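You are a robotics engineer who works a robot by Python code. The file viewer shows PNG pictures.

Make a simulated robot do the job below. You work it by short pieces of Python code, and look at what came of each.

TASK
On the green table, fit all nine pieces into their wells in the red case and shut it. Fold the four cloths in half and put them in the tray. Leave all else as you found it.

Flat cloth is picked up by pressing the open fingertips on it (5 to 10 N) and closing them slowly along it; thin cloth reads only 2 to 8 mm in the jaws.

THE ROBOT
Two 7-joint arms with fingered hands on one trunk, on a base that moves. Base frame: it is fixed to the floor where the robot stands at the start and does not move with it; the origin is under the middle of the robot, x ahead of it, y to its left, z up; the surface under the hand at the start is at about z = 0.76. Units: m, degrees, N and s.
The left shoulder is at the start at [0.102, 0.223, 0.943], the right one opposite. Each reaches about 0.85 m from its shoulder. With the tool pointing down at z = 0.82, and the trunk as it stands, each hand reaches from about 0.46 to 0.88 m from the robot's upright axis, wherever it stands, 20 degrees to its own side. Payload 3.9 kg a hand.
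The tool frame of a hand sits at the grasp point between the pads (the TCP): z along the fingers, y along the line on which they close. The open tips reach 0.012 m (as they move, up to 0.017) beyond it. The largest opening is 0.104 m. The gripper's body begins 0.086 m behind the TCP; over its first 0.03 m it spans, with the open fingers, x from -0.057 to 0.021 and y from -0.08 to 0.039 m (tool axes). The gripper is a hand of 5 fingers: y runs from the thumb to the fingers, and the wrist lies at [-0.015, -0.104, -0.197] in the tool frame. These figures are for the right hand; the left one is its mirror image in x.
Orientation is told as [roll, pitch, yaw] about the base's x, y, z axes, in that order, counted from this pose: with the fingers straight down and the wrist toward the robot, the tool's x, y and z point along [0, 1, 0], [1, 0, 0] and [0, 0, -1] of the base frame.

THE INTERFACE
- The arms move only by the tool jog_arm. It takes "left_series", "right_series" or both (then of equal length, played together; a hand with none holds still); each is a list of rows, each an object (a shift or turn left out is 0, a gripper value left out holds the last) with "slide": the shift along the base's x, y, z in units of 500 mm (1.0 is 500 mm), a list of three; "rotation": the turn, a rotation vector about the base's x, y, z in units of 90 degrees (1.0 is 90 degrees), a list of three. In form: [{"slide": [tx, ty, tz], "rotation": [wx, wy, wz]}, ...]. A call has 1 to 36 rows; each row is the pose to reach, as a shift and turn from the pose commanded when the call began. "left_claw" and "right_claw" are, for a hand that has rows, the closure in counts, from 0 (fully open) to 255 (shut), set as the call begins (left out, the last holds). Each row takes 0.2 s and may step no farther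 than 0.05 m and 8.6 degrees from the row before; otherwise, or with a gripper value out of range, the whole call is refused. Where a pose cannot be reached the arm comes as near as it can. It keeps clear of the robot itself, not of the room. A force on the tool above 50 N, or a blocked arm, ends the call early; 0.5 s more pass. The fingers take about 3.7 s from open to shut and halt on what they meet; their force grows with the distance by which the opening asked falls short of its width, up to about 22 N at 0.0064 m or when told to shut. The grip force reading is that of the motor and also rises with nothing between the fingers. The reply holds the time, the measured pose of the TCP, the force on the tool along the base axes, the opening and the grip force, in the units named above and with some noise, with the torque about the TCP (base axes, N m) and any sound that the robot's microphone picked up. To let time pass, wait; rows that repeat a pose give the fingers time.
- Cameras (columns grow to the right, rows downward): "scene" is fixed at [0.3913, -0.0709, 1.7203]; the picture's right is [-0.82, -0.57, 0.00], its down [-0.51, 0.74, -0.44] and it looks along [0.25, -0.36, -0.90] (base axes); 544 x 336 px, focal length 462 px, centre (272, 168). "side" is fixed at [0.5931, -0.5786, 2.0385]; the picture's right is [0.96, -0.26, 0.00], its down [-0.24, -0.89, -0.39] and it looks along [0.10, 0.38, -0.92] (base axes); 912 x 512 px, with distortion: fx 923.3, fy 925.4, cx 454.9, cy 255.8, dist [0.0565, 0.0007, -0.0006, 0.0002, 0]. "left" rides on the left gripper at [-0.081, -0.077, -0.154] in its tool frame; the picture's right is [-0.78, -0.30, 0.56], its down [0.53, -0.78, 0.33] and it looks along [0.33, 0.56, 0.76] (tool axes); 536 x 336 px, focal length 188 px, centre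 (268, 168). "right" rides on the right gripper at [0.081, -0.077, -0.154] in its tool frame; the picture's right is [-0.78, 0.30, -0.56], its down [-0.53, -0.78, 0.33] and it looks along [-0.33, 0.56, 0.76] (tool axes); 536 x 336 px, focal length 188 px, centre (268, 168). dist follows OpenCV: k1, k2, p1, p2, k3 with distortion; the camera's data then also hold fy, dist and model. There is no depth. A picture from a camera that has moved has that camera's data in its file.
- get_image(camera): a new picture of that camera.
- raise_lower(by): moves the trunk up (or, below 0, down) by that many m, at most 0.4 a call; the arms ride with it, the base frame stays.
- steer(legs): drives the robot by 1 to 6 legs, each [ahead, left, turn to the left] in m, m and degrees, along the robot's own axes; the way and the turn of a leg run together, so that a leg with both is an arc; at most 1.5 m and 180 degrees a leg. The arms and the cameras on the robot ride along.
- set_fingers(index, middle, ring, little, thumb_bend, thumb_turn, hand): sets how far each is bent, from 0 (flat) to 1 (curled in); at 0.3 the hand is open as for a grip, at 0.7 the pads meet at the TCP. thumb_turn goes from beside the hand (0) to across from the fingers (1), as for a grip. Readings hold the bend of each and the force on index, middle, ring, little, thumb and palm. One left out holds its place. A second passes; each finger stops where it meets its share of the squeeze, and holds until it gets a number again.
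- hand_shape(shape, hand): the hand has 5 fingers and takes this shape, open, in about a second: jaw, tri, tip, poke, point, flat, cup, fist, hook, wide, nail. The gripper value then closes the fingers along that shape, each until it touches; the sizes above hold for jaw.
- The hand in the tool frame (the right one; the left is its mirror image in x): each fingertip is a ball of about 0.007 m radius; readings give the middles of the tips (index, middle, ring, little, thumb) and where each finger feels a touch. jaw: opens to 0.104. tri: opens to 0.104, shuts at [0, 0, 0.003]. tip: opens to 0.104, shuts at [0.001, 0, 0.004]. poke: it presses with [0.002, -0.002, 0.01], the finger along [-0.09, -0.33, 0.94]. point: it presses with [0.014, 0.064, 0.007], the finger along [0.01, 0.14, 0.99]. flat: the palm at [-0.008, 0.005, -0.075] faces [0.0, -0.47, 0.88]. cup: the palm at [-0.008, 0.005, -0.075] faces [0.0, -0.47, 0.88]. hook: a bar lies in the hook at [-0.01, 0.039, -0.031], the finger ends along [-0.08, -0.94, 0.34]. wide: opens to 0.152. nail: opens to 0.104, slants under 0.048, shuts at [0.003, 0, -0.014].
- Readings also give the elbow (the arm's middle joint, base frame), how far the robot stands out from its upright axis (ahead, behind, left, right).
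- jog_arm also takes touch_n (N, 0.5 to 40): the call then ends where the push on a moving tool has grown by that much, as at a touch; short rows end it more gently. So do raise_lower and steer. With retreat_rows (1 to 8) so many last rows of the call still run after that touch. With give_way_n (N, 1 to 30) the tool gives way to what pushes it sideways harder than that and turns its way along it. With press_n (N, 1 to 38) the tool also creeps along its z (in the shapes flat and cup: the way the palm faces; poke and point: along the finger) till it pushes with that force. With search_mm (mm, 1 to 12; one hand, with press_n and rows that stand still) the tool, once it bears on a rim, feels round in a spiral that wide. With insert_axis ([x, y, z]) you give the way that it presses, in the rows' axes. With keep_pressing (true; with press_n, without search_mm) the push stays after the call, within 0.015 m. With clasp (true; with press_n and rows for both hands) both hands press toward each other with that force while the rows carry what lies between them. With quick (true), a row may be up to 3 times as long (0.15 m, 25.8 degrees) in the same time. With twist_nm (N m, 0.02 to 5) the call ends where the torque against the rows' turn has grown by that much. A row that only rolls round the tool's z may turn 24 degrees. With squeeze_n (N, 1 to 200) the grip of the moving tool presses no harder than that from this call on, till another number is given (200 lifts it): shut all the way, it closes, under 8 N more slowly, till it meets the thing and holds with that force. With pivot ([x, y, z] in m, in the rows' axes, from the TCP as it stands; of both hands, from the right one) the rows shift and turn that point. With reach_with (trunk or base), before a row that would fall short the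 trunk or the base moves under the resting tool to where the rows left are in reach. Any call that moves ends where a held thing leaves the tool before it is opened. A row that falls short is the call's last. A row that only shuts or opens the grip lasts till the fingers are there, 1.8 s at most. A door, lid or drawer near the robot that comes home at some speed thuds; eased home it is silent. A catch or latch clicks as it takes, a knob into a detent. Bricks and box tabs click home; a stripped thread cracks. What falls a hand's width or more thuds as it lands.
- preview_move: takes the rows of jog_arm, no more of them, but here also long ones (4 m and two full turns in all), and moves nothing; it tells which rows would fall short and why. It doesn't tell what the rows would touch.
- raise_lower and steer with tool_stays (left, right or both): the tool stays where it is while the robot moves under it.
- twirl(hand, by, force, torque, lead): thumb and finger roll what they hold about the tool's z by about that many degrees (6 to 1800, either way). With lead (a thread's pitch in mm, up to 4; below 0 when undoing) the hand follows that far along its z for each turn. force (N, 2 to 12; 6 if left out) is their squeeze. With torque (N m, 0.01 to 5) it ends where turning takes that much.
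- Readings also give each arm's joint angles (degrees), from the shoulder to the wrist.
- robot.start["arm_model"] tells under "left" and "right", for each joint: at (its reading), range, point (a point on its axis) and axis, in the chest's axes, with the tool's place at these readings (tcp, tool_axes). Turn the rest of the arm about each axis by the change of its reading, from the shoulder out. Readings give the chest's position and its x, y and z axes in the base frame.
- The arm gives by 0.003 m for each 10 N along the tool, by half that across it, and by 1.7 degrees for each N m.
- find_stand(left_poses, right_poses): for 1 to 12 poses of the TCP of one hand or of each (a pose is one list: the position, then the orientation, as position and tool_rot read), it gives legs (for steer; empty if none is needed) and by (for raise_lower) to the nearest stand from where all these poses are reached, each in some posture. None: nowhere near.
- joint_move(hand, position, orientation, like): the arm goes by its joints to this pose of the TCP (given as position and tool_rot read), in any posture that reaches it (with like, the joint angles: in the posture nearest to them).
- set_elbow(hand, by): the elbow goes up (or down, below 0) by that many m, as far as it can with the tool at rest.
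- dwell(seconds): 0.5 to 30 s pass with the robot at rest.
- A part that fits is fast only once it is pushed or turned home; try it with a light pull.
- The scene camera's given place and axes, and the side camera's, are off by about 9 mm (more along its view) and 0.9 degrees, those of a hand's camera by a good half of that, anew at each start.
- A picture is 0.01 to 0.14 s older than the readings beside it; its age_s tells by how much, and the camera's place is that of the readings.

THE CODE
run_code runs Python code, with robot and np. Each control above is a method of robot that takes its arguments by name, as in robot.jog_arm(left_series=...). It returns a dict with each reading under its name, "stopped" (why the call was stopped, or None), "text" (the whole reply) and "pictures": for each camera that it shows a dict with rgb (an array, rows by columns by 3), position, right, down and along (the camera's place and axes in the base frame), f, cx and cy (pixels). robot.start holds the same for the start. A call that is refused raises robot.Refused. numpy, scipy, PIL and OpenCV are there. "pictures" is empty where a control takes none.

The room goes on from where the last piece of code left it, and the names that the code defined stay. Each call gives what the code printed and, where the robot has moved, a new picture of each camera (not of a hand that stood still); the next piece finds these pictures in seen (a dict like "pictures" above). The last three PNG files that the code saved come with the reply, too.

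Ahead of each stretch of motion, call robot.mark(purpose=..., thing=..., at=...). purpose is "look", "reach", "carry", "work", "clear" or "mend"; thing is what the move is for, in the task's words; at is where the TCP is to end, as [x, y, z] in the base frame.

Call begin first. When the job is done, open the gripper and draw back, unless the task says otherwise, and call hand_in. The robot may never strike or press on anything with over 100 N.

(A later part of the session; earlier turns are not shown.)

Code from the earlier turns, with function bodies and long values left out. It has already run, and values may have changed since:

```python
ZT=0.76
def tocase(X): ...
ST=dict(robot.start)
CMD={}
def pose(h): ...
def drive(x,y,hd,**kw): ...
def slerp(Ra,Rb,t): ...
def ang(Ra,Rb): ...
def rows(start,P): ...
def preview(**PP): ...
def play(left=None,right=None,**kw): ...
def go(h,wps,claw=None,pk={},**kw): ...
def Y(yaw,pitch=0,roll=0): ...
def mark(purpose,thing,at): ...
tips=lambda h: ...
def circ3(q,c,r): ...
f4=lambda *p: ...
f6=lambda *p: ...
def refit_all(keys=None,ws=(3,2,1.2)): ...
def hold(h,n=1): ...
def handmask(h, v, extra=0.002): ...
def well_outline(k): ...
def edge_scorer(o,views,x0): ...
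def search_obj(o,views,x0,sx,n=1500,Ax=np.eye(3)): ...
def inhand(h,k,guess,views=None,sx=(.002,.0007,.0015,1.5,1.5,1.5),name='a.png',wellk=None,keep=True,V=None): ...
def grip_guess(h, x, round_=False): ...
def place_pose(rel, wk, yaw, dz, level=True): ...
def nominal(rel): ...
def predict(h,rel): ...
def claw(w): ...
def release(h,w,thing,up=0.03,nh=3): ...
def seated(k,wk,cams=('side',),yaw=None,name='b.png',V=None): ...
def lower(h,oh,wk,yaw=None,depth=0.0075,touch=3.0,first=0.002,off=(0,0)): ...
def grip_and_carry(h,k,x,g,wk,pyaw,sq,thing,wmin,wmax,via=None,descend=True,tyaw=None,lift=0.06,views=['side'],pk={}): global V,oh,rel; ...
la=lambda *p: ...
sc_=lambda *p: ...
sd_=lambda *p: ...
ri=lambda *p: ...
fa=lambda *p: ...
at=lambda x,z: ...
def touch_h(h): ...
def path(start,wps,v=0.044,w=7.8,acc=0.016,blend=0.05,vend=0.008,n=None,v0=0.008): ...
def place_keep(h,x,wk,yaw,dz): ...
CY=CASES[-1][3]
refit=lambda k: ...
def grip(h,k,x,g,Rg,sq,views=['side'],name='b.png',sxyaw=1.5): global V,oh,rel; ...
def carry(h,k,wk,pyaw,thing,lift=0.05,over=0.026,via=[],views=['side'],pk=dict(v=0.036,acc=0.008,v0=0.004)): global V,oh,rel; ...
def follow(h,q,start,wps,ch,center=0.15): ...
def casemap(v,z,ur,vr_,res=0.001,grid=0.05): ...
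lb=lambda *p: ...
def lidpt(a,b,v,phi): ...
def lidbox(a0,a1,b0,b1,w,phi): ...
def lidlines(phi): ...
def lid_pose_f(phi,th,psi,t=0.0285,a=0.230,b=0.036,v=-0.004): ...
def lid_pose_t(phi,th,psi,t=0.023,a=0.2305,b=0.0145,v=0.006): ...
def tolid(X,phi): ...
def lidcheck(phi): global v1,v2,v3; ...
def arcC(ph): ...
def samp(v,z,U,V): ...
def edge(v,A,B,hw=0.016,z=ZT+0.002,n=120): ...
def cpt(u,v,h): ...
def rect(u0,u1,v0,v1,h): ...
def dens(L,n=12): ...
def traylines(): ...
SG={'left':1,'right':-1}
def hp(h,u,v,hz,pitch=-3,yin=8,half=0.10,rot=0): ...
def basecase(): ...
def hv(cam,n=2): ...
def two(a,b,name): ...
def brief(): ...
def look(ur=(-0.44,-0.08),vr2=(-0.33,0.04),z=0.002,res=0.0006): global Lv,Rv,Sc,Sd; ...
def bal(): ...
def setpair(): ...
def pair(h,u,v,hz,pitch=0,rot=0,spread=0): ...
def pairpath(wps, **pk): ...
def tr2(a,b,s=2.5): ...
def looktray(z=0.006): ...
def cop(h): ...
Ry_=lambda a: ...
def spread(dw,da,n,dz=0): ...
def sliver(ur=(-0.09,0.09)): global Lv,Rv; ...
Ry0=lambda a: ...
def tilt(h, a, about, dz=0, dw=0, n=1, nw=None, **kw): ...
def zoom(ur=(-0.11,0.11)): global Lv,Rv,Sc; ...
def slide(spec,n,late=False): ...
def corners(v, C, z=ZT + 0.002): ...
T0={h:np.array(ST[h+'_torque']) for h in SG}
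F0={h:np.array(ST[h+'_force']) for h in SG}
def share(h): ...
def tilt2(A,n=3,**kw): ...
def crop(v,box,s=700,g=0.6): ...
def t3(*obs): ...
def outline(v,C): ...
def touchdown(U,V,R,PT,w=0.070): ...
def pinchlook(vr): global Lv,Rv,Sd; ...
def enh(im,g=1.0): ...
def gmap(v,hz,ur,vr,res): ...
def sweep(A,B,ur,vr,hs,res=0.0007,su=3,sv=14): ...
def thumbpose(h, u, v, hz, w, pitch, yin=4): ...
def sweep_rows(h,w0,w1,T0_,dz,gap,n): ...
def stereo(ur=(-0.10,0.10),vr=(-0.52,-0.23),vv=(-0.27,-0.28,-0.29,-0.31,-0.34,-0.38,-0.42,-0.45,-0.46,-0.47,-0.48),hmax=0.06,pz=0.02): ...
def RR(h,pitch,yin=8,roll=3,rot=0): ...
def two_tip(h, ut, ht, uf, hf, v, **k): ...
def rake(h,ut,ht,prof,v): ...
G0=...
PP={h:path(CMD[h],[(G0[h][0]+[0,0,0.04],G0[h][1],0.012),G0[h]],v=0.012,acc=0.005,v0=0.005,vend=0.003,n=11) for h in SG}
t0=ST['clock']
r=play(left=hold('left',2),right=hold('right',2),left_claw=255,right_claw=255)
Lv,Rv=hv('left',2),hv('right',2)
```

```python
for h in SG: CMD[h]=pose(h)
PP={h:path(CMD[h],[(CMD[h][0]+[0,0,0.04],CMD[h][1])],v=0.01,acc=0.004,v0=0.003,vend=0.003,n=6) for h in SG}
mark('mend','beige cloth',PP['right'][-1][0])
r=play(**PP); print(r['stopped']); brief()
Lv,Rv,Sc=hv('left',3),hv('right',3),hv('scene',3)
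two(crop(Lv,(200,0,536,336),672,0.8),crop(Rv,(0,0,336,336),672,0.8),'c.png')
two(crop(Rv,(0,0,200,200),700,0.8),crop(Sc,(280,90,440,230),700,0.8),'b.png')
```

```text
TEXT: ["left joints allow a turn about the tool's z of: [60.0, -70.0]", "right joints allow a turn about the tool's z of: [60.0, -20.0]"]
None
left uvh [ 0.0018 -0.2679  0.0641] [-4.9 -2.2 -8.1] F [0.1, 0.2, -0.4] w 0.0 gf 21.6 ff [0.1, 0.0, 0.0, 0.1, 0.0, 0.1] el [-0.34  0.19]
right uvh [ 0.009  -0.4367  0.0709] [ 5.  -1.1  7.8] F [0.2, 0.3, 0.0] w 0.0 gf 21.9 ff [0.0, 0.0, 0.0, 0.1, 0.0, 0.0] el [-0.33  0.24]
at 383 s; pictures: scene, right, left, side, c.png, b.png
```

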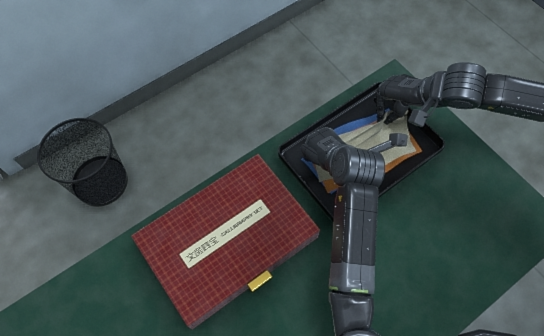

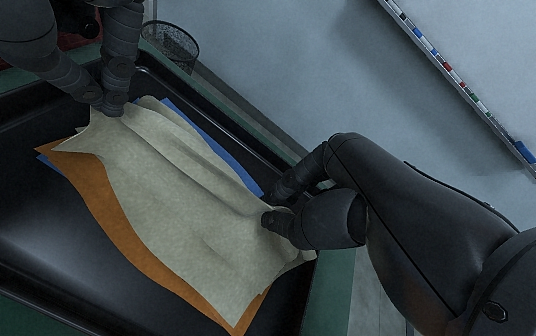

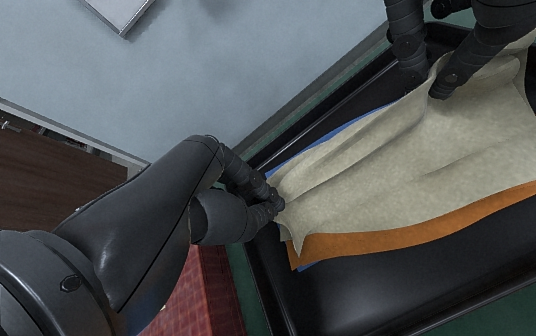

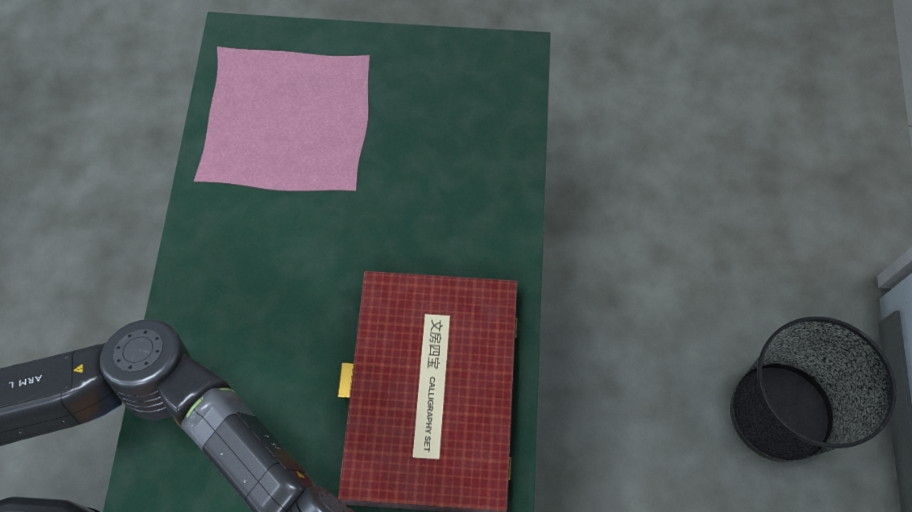

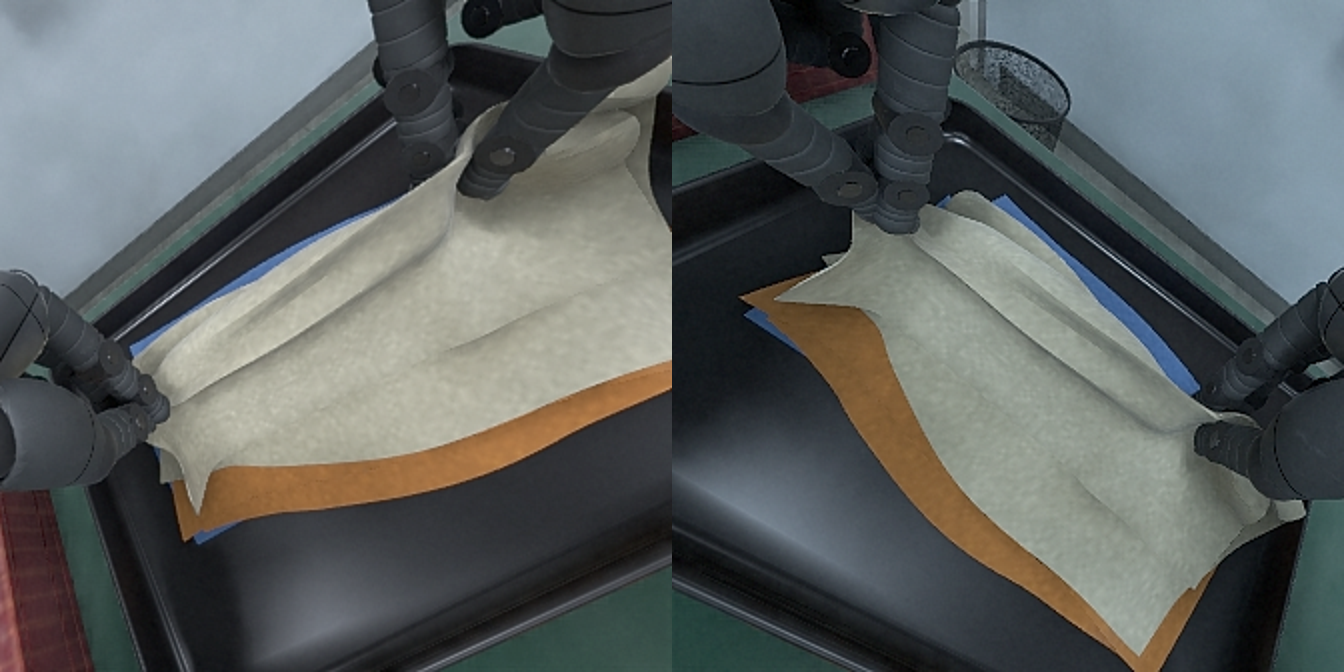

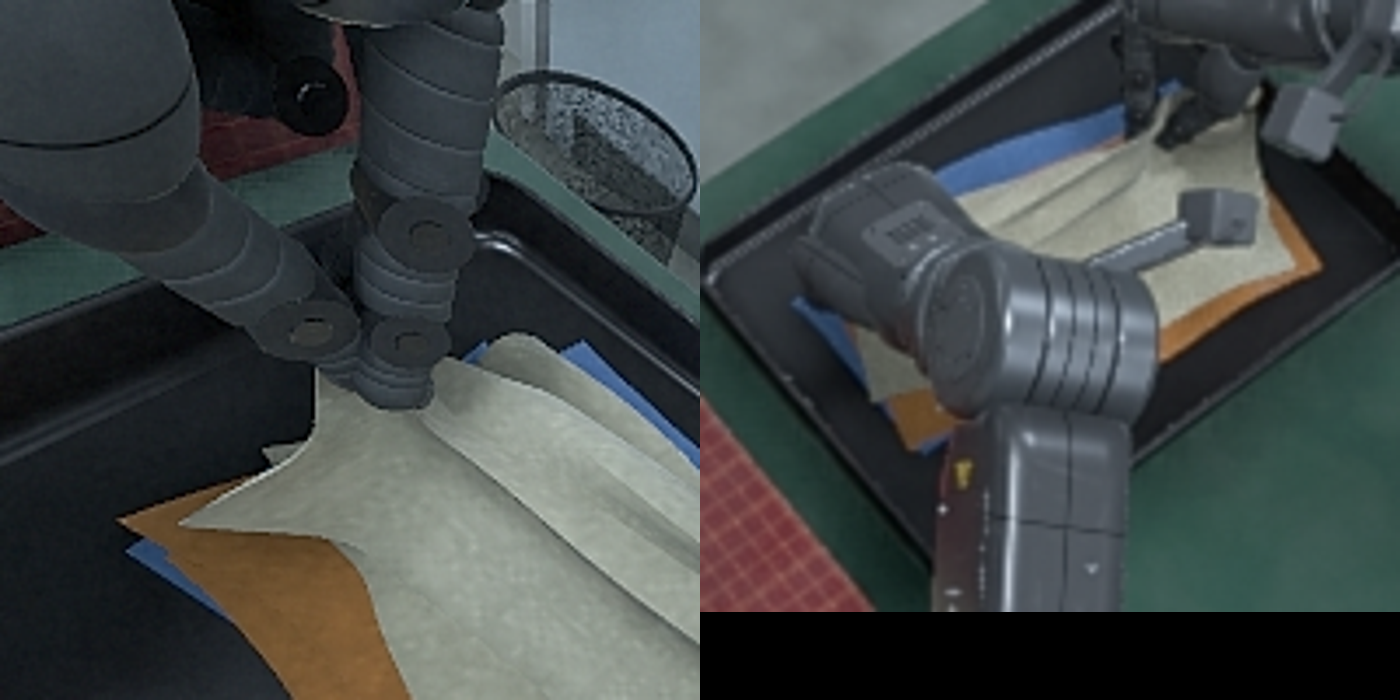

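```python
for h in SG: CMD[h]=pose(h)
RL,RRt=CMD['left'][1],CMD['right'][1]
PP={'left':path(CMD['left'],[(cpt(0.002,-0.271,0.15),RL),(cpt(-0.02,-0.272,0.235),RL)],v=0.024,acc=0.005,v0=0.004,n=12),
    'right':path(CMD['right'],[(cpt(-0.005,-0.438,0.13),RRt),(cpt(-0.02,-0.439,0.197),RRt)],v=0.018,acc=0.004,v0=0.003,n=12)}
mark('mend','beige cloth',PP['right'][-1][0])
r=play(**PP); print(r['stopped']); brief()
Lv,Rv,Sc=hv('left',2),hv('right',2),hv('scene',3)
two(crop(Lv,(200,0,536,336),672,0.8),crop(Rv,(0,0,336,336),672,0.8),'c.png')
crop(Sc,(270,50,480,250),800,0.8).save('b.png')
```

```text
TEXT: ["left joints allow a turn about the tool's z of: [50.0, -60.0]", "right joints allow a turn about the tool's z of: [60.0, -20.0]"]
None
left uvh [-0.02   -0.2723  0.2348] [-4.9 -2.2 -8.2] F [0.2, 0.1, -1.0] w 0.0 gf 21.9 ff [0.1, 0.1, 0.1, 0.0, 0.0, 0.0] el [-0.34  0.28]
right uvh [-0.0204 -0.4386  0.1974] [ 5.  -1.1  7.8] F [0.3, 0.7, 0.3] w 0.0 gf 21.9 ff [0.1, 0.0, 0.0, 0.1, 0.0, 0.1] el [-0.35  0.3 ]
at 386 s; pictures: scene, right, left, side, c.png, b.png
```

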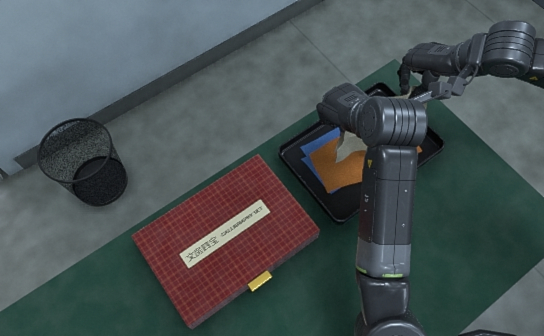

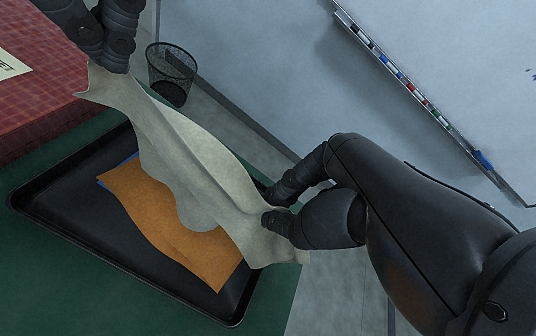

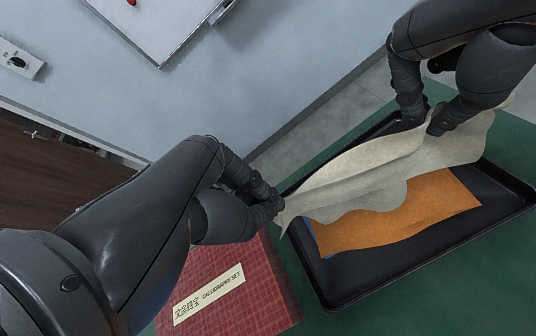

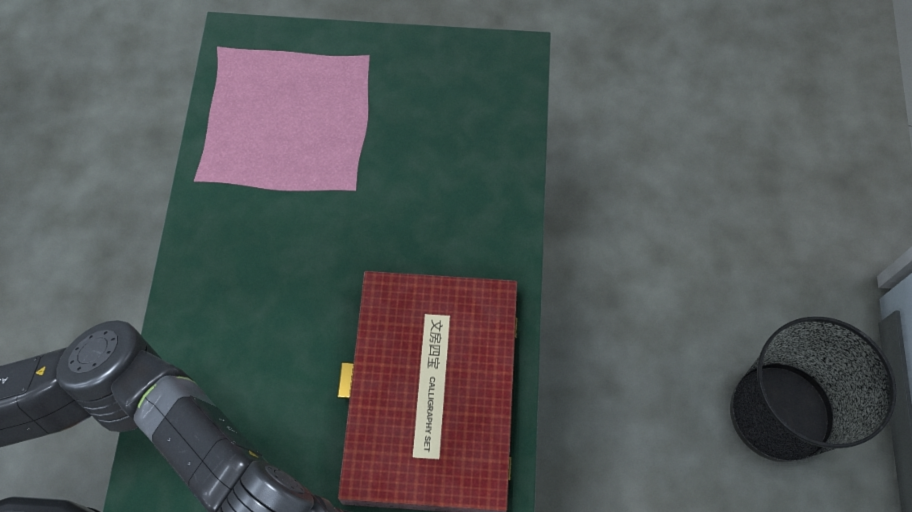

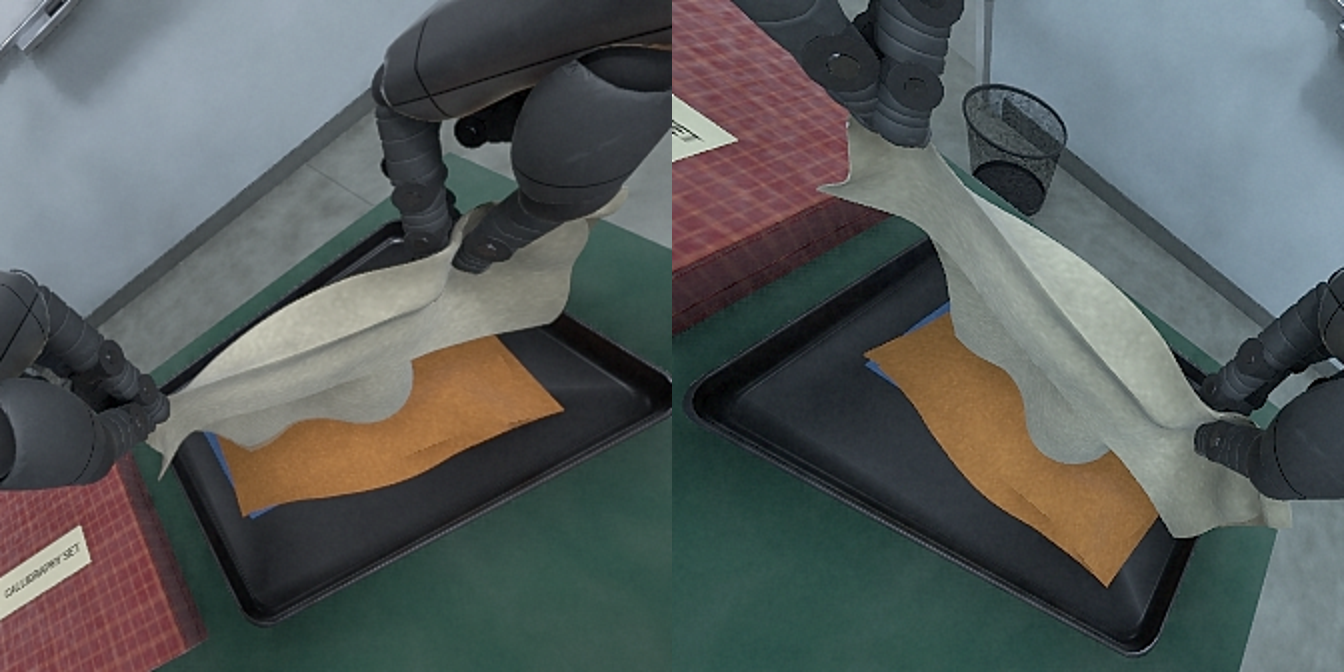

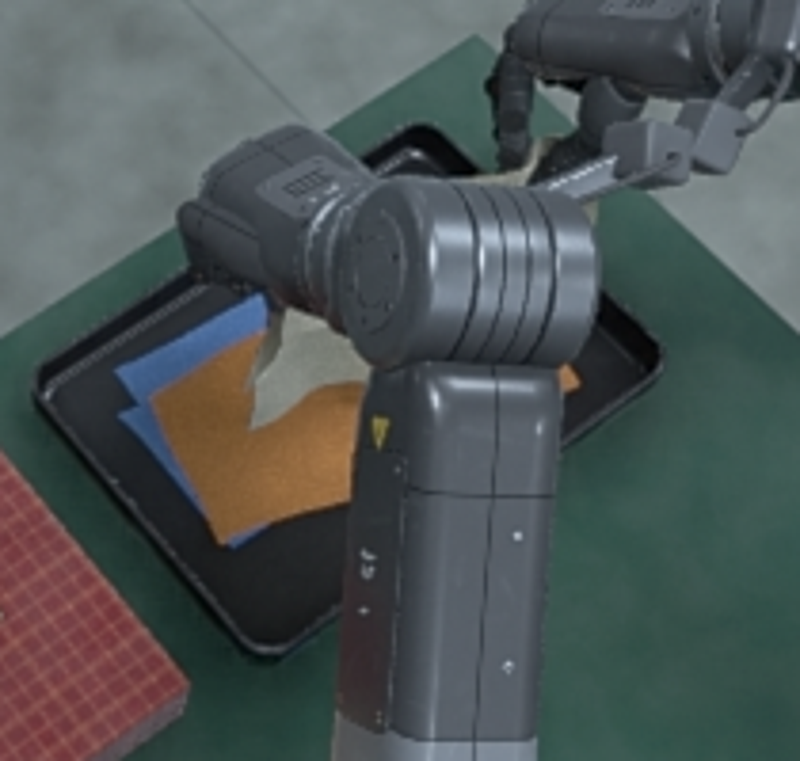

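```python
print('left far corner',t3((Lv,(302,217)),(Sc,(336.1,162.3))),'wave',t3((Lv,(390,210)),(Rv,(199,231.5))))
for h in SG: CMD[h]=pose(h)
def RH(h,p,rot=0): return RR(h,p,yin=8,roll=5,rot=rot)
PP={'left':path(CMD['left'],[(cpt(-0.10,-0.272,0.228),RH('left',0)),(cpt(-0.165,-0.272,0.185),RH('left',2)),(cpt(-0.265,-0.272,0.105),RH('left',6,3)),(cpt(-0.335,-0.272,0.045),RH('left',10,6))],v=0.026,acc=0.005,v0=0.004,vend=0.004,n=22),
    'right':path(CMD['right'],[(cpt(-0.10,-0.439,0.188),RH('right',0)),(cpt(-0.165,-0.439,0.145),RH('right',2)),(cpt(-0.243,-0.439,0.09),RH('right',6,3)),(cpt(-0.295,-0.439,0.052),RH('right',10,6))],v=0.022,acc=0.0045,v0=0.004,vend=0.004,n=22)}
print(np.round([np.linalg.norm(a[0]-b[0]) for a,b in zip(PP['left'],PP['right'])],3))
r=robot.preview_move(left_series=rows(CMD['left'],PP['left']),right_series=rows(CMD['right'],PP['right'])); print(r['text'].split('\nleft fing')[0])
```

```text
left far corner (array([-0.0108, -0.2677,  0.1032]), [array([4.8, 8.7]), array([-3.4, -6.1])]) wave (array([ 0.0154, -0.4295, -0.2429]), [array([-0.6, -2.4]), array([-2.3,  1.3])])
[0.171 0.171 0.171 0.171 0.171 0.171 0.171 0.17  0.17  0.17  0.17  0.17  0.17  0.17  0.171 0.171 0.171 0.171 0.172 0.172 0.172 0.172]
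every row is in reach
at 386 s; pictures: scene, side
```

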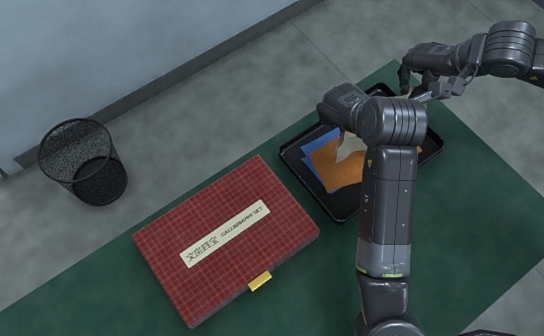

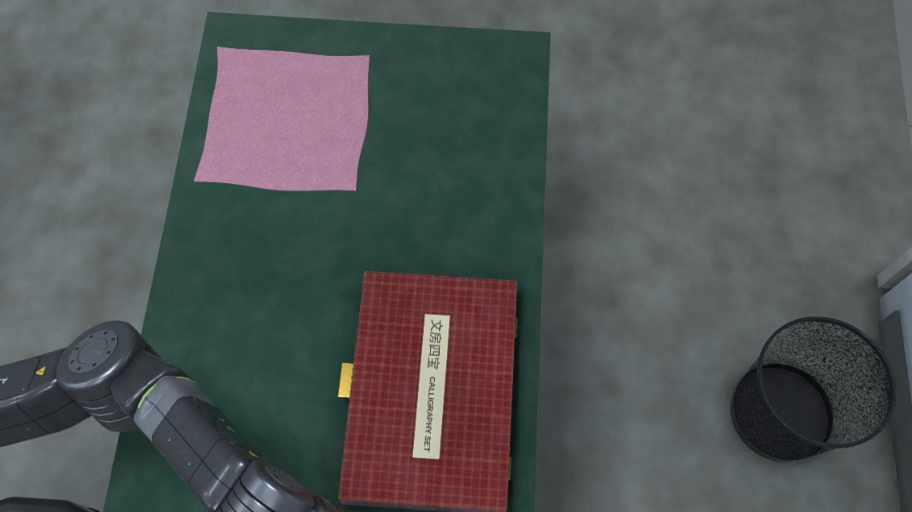

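```python
mark('mend','beige cloth',PP['left'][-1][0])
r=play(**PP); print(r['stopped']); brief()
def looktable(ur=(-0.43,-0.09),vr=(-0.56,-0.2)):
    global Lv,Rv,Sc
    Lv,Rv,Sc=hv('left',2),hv('right',2),hv('scene',3)
    two(casemap(Lv,ZT+0.002,ur,vr,0.00055,0.02),casemap(Rv,ZT+0.002,ur,vr,0.00055,0.02),'a.png')
    two(casemap(Sc,ZT+0.002,ur,vr,0.00055,0.02),crop(Sc,(344,130,544,330),620,0.8),'b.png')
    two(crop(Lv,(200,0,536,336),672,0.8),crop(Rv,(0,0,336,336),672,0.8),'c.png')
looktable()
```

```text
TEXT: ["left joints allow a turn about the tool's z of: [250.0, -130.0]", "right joints allow a turn about the tool's z of: [320.0, -50.0]"]
None
left uvh [-0.3348 -0.2719  0.0458] [-5.  10.  -2.1] F [0.2, -0.1, -0.2] w 0.0 gf 21.8 ff [0.0, 0.1, 0.0, 0.0, 0.0, 0.0] el [-0.39  0.19]
right uvh [-0.2949 -0.4392  0.0519] [ 4.8  9.9 14. ] F [0.6, 0.1, 0.6] w 0.0 gf 22.0 ff [0.0, 0.0, 0.1, 0.0, 0.1, 0.0] el [-0.4   0.27]
at 391 s; pictures: scene, right, left, side, a.png, b.png, c.png
```

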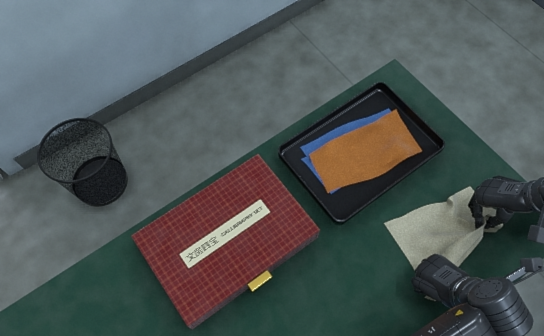

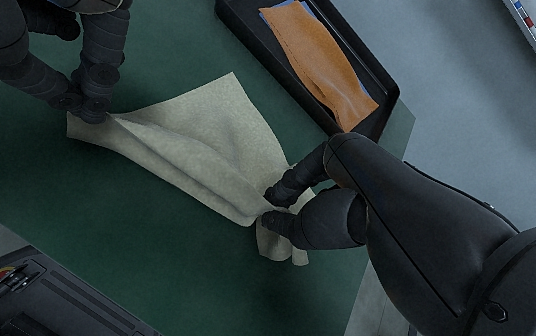

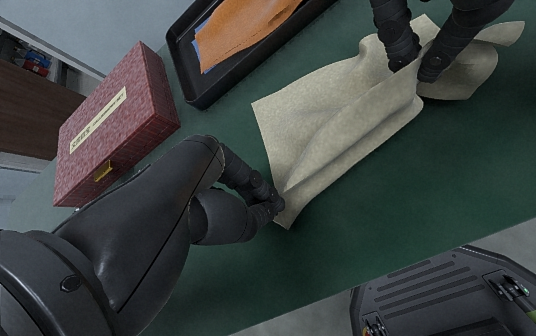

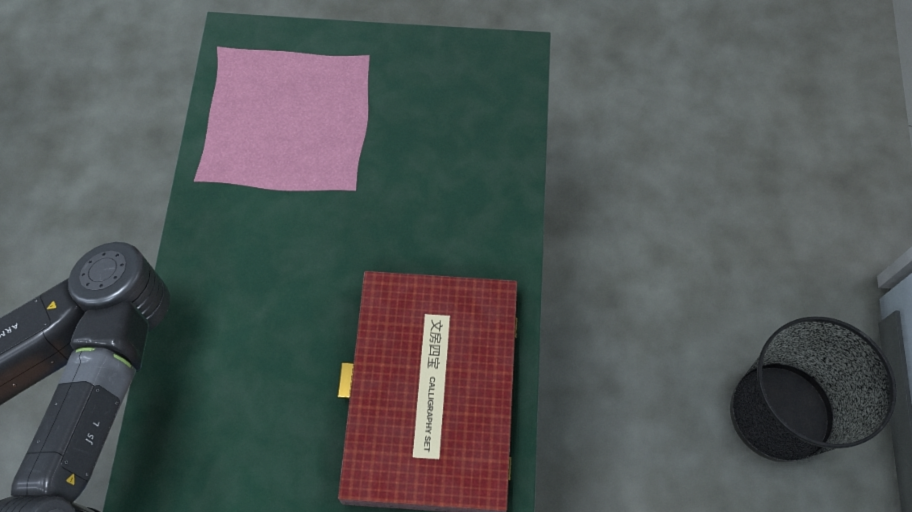

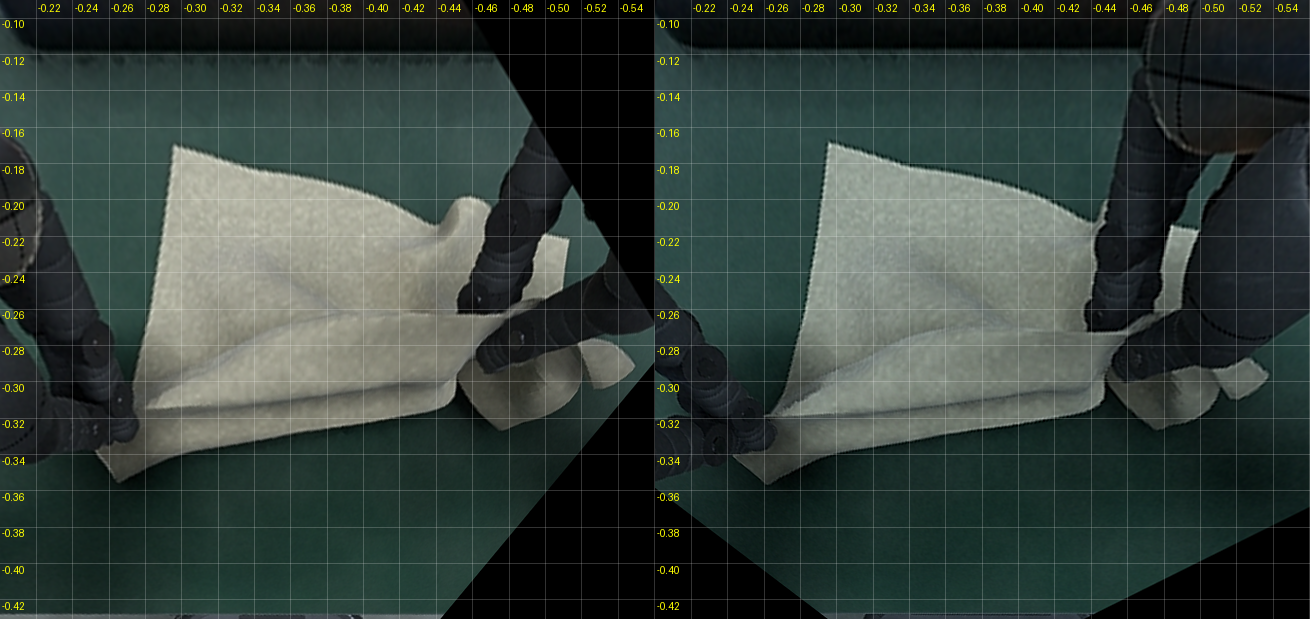

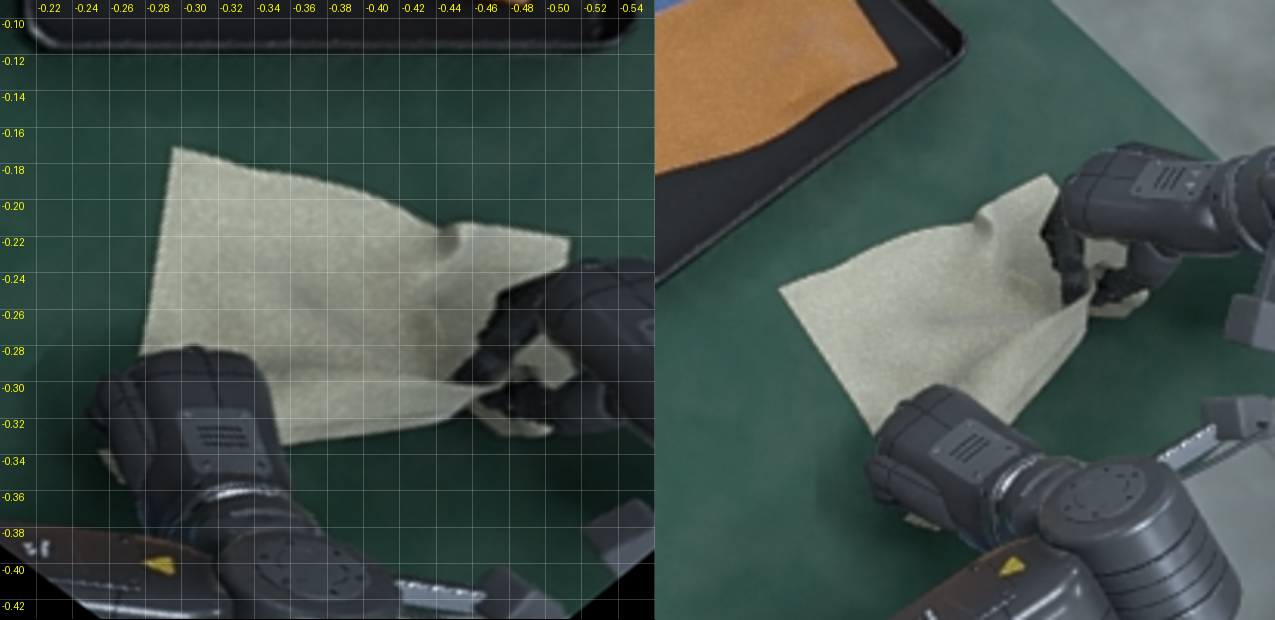

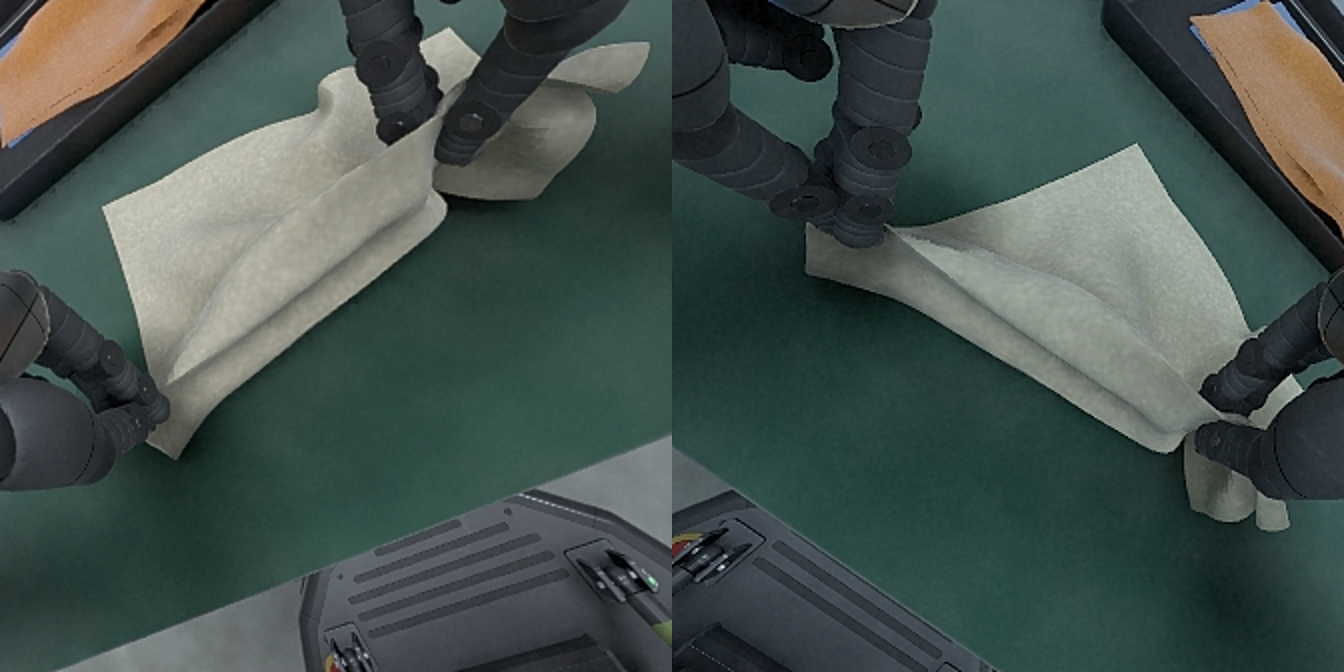

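```python
for h in SG: CMD[h]=pose(h)
PP={}
for h,(u,v) in {'left':(-0.335,-0.272),'right':(-0.295,-0.439)}.items():
    R=CMD[h][1]
    PP[h]=path(CMD[h],[(cpt(u-0.016,v,0.032),R)],v=0.008,acc=0.004,v0=0.004,vend=0.003,n=4)
r=play(**PP); print(r['stopped'])
PP={}
for h,(u,v,u2,v2) in {'left':(-0.351,-0.272,-0.23,-0.300),'right':(-0.311,-0.439,-0.265,-0.495)}.items():
    R=CMD[h][1]
    A=[(cpt(u-0.002*i,v,0.032+0.001*i),R) for i in (1,2,3,4)]
    PP[h]=A+path(A[-1],[(cpt(u-0.008,v,0.075),R,0.02),(cpt(u2,v2,0.075),RR(h,0,yin=6,roll=0,rot=-10))],v=0.025,acc=0.007,v0=0.005,vend=0.006,n=11)
mark('mend','beige cloth',PP['left'][-1][0])
r=play(**PP,left_claw=claw(0.03),right_claw=claw(0.03)); print(r['stopped']); brief()
looktable()
```

```text
TEXT: ["left joints allow a turn about the tool's z of: [250.0, -130.0]", "right joints allow a turn about the tool's z of: [310.0, -50.0]"]
None
TEXT: ["left joints allow a turn about the tool's z of: [210.0, -150.0]", "right joints allow a turn about the tool's z of: [300.0, -60.0]"]
None
left uvh [-0.23   -0.3004  0.0745] [  0.1   0.1 -15.8] F [0.3, 0.4, -0.3] w 0.0292 gf 0.1 ff [0.0, 0.1, 0.0, 0.2, 0.0, 0.0] el [-0.37  0.2 ]
right uvh [-0.2656 -0.4953  0.0751] [ 0.3  0.  -4. ] F [0.2, 0.3, 0.2] w 0.0303 gf 0.0 ff [0.1, 0.0, 0.0, 0.0, 0.1, 0.0] el [-0.42  0.29]
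at 396 s; pictures: scene, right, left, side, a.png, b.png, c.png
```

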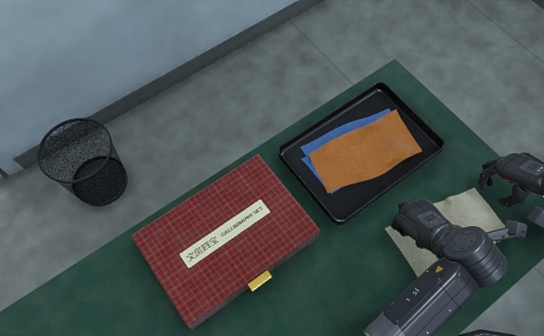

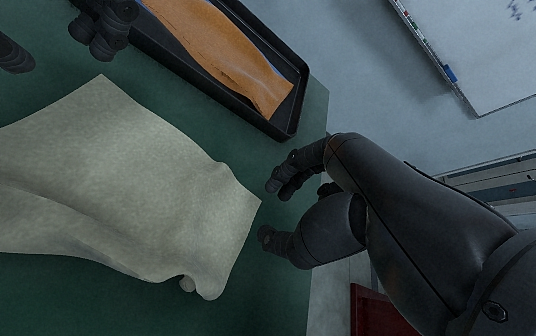

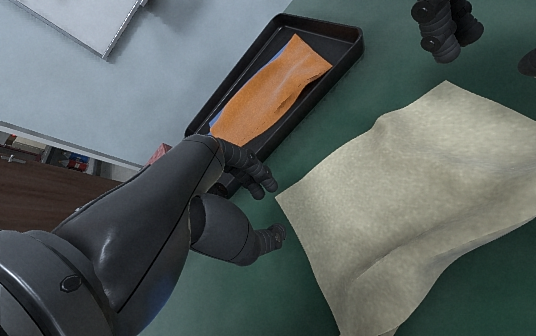

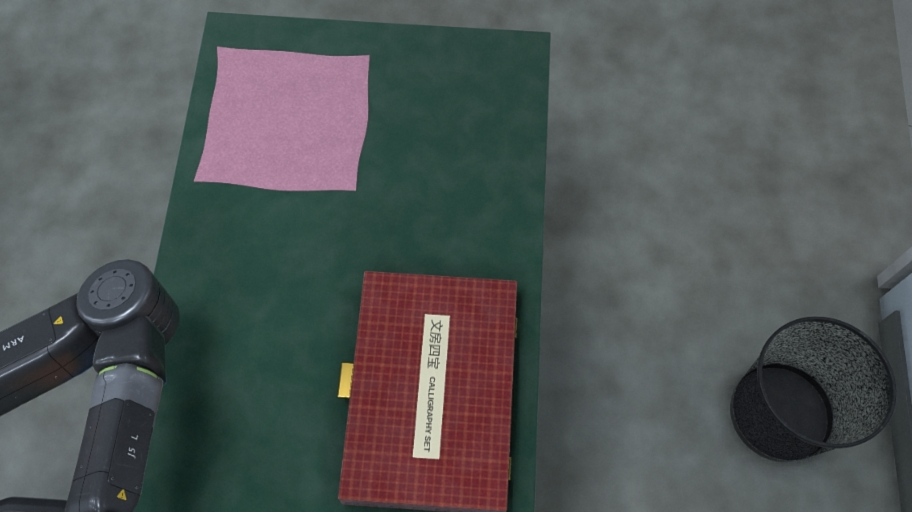

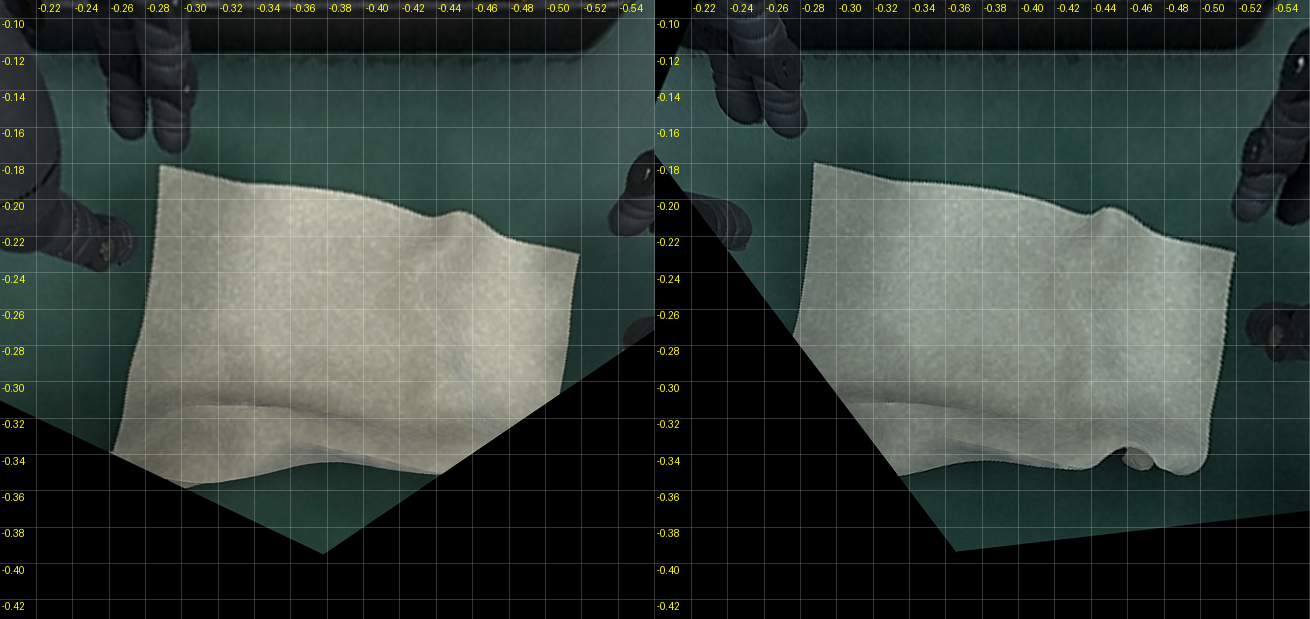

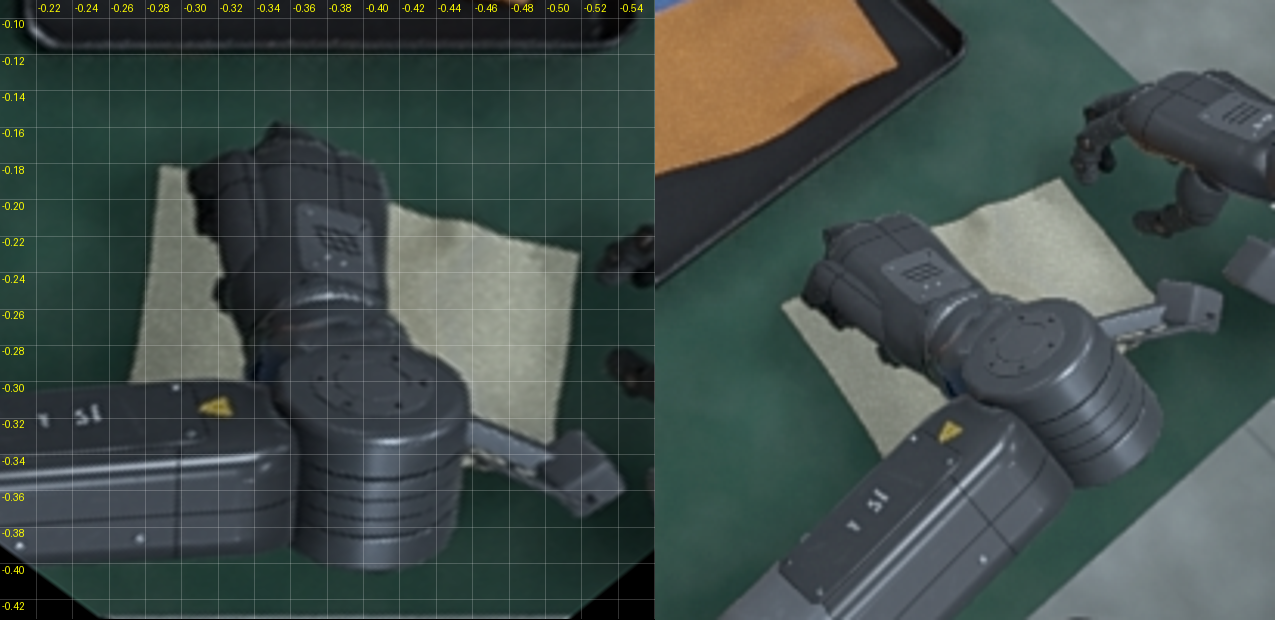

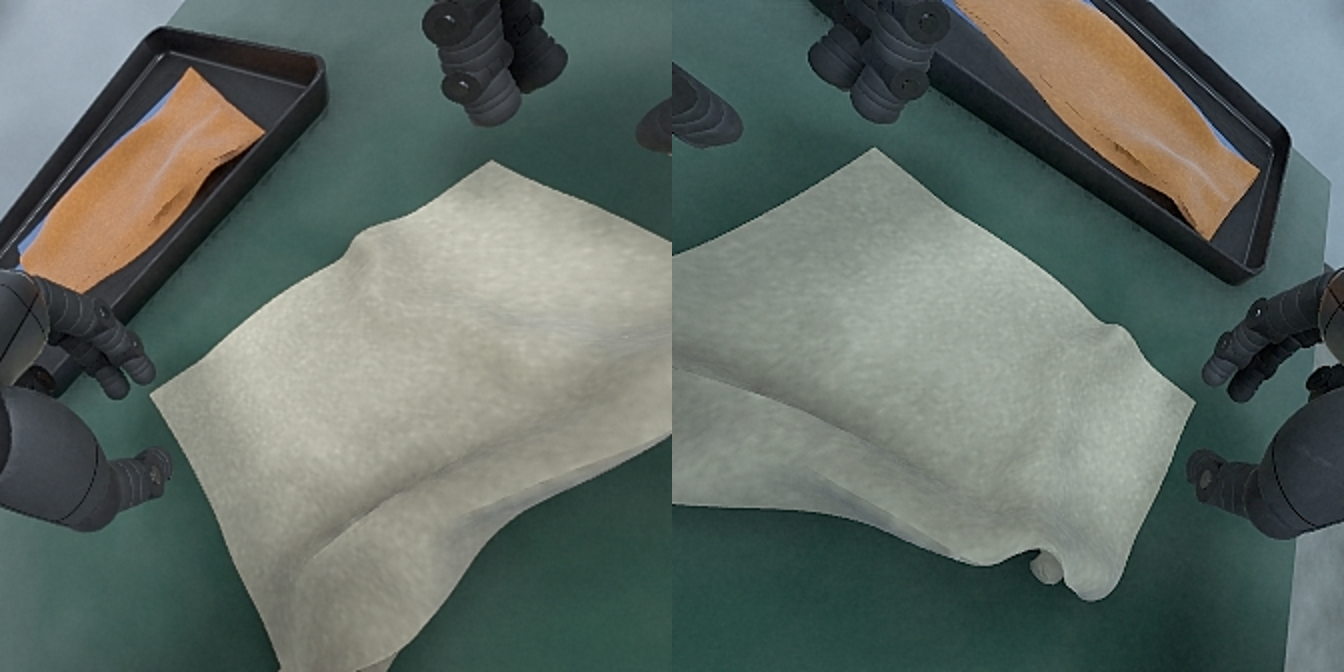

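```python
def touch2(UV,YW,PT,w=0.031,n=7):
    for h in SG: CMD[h]=pose(h)
    G={h:lambda z,h=h:(cpt(UV[h][0],UV[h][1],z),Y(CY+YW[h],pitch=PT[h])) for h in SG}
    PP={h:path(CMD[h],[G[h](0.035)+(0.012,),G[h](0.0145)],v=0.014,acc=0.005,v0=0.005,vend=0.003,n=n) for h in SG}
    r=play(**PP); print(r['stopped']); brief()
    for h in SG: F0[h]=np.array(ST[h+'_force']); T0[h]=np.array(ST[h+'_torque'])
    r=play(**{h:[G[h](z) for z in (0.012,0.0115,0.0115,0.0115)] for h in SG},press_n=8)
    print(r['stopped'],[np.round(share(h),2) for h in SG]); brief()
    for h in SG: print(np.round(np.array([tocase(t) for t in tips(h)])[[0,1,4]]+[0,0,0.018],4))
UV={'left':(-0.2125,-0.302),'right':(-0.2545,-0.4945)}
mark('mend','beige cloth',cpt(*UV['left'],0.011))
touch2(UV,{'left':-15,'right':-5},{'left':0.2,'right':0.4},n=8)
Lv,Rv=hv('left',2),hv('right',2)
two(casemap(Lv,ZT+0.002,(-0.33,-0.15),(-0.55,-0.26),0.0004,0.02),casemap(Rv,ZT+0.002,(-0.33,-0.15),(-0.55,-0.26),0.0004,0.02),'a.png')
```

```text
TEXT: ["left joints allow a turn about the tool's z of: [210.0, -120.0]", "right joints allow a turn about the tool's z of: [290.0, -60.0]"]
None
left uvh [-0.2131 -0.3017  0.0144] [  0.    0.1 -15.3] F [0.5, 0.4, -0.4] w 0.0292 gf 0.0 ff [0.0, 0.1, 0.1, 0.1, 0.1, 0.0] el [-0.37  0.16]
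right uvh [-0.2544 -0.4943  0.0143] [-0.2  0.4 -4.9] F [0.1, 0.1, 0.2] w 0.0303 gf 0.1 ff [0.0, 0.1, 0.0, 0.0, 0.0, 0.1] el [-0.4   0.26]
TEXT: ["left joints allow a turn about the tool's z of: [210.0, -120.0]", "right joints allow a turn about the tool's z of: [290.0, -60.0]"]
None [array([11.3 ,  0.42]), array([8.5 , 0.75])]
left uvh [-0.212  -0.302   0.0106] [ -0.1  -0.2 -15.3] F [-0.6, 0.8, 10.9] w 0.03 gf 0.1 ff [0.0, 0.1, 0.0, 0.1, 4.0, 0.0] el [-0.38  0.16]
right uvh [-0.2536 -0.495   0.0108] [-0.  -0.1 -5. ] F [-0.1, -0.9, 8.7] w 0.0311 gf 0.1 ff [0.1, 0.1, 0.0, 0.0, 0.0, 0.1] el [-0.4   0.26]
[[-0.1933 -0.3164  0.0068]
 [-0.188  -0.2987  0.008 ]
 [-0.2336 -0.2968  0.0072]]
[[-0.2308 -0.4876  0.0068]
 [-0.232  -0.5059  0.0069]
 [-0.2767 -0.493   0.0077]]
at 399 s; pictures: scene, right, left, side, a.png
```

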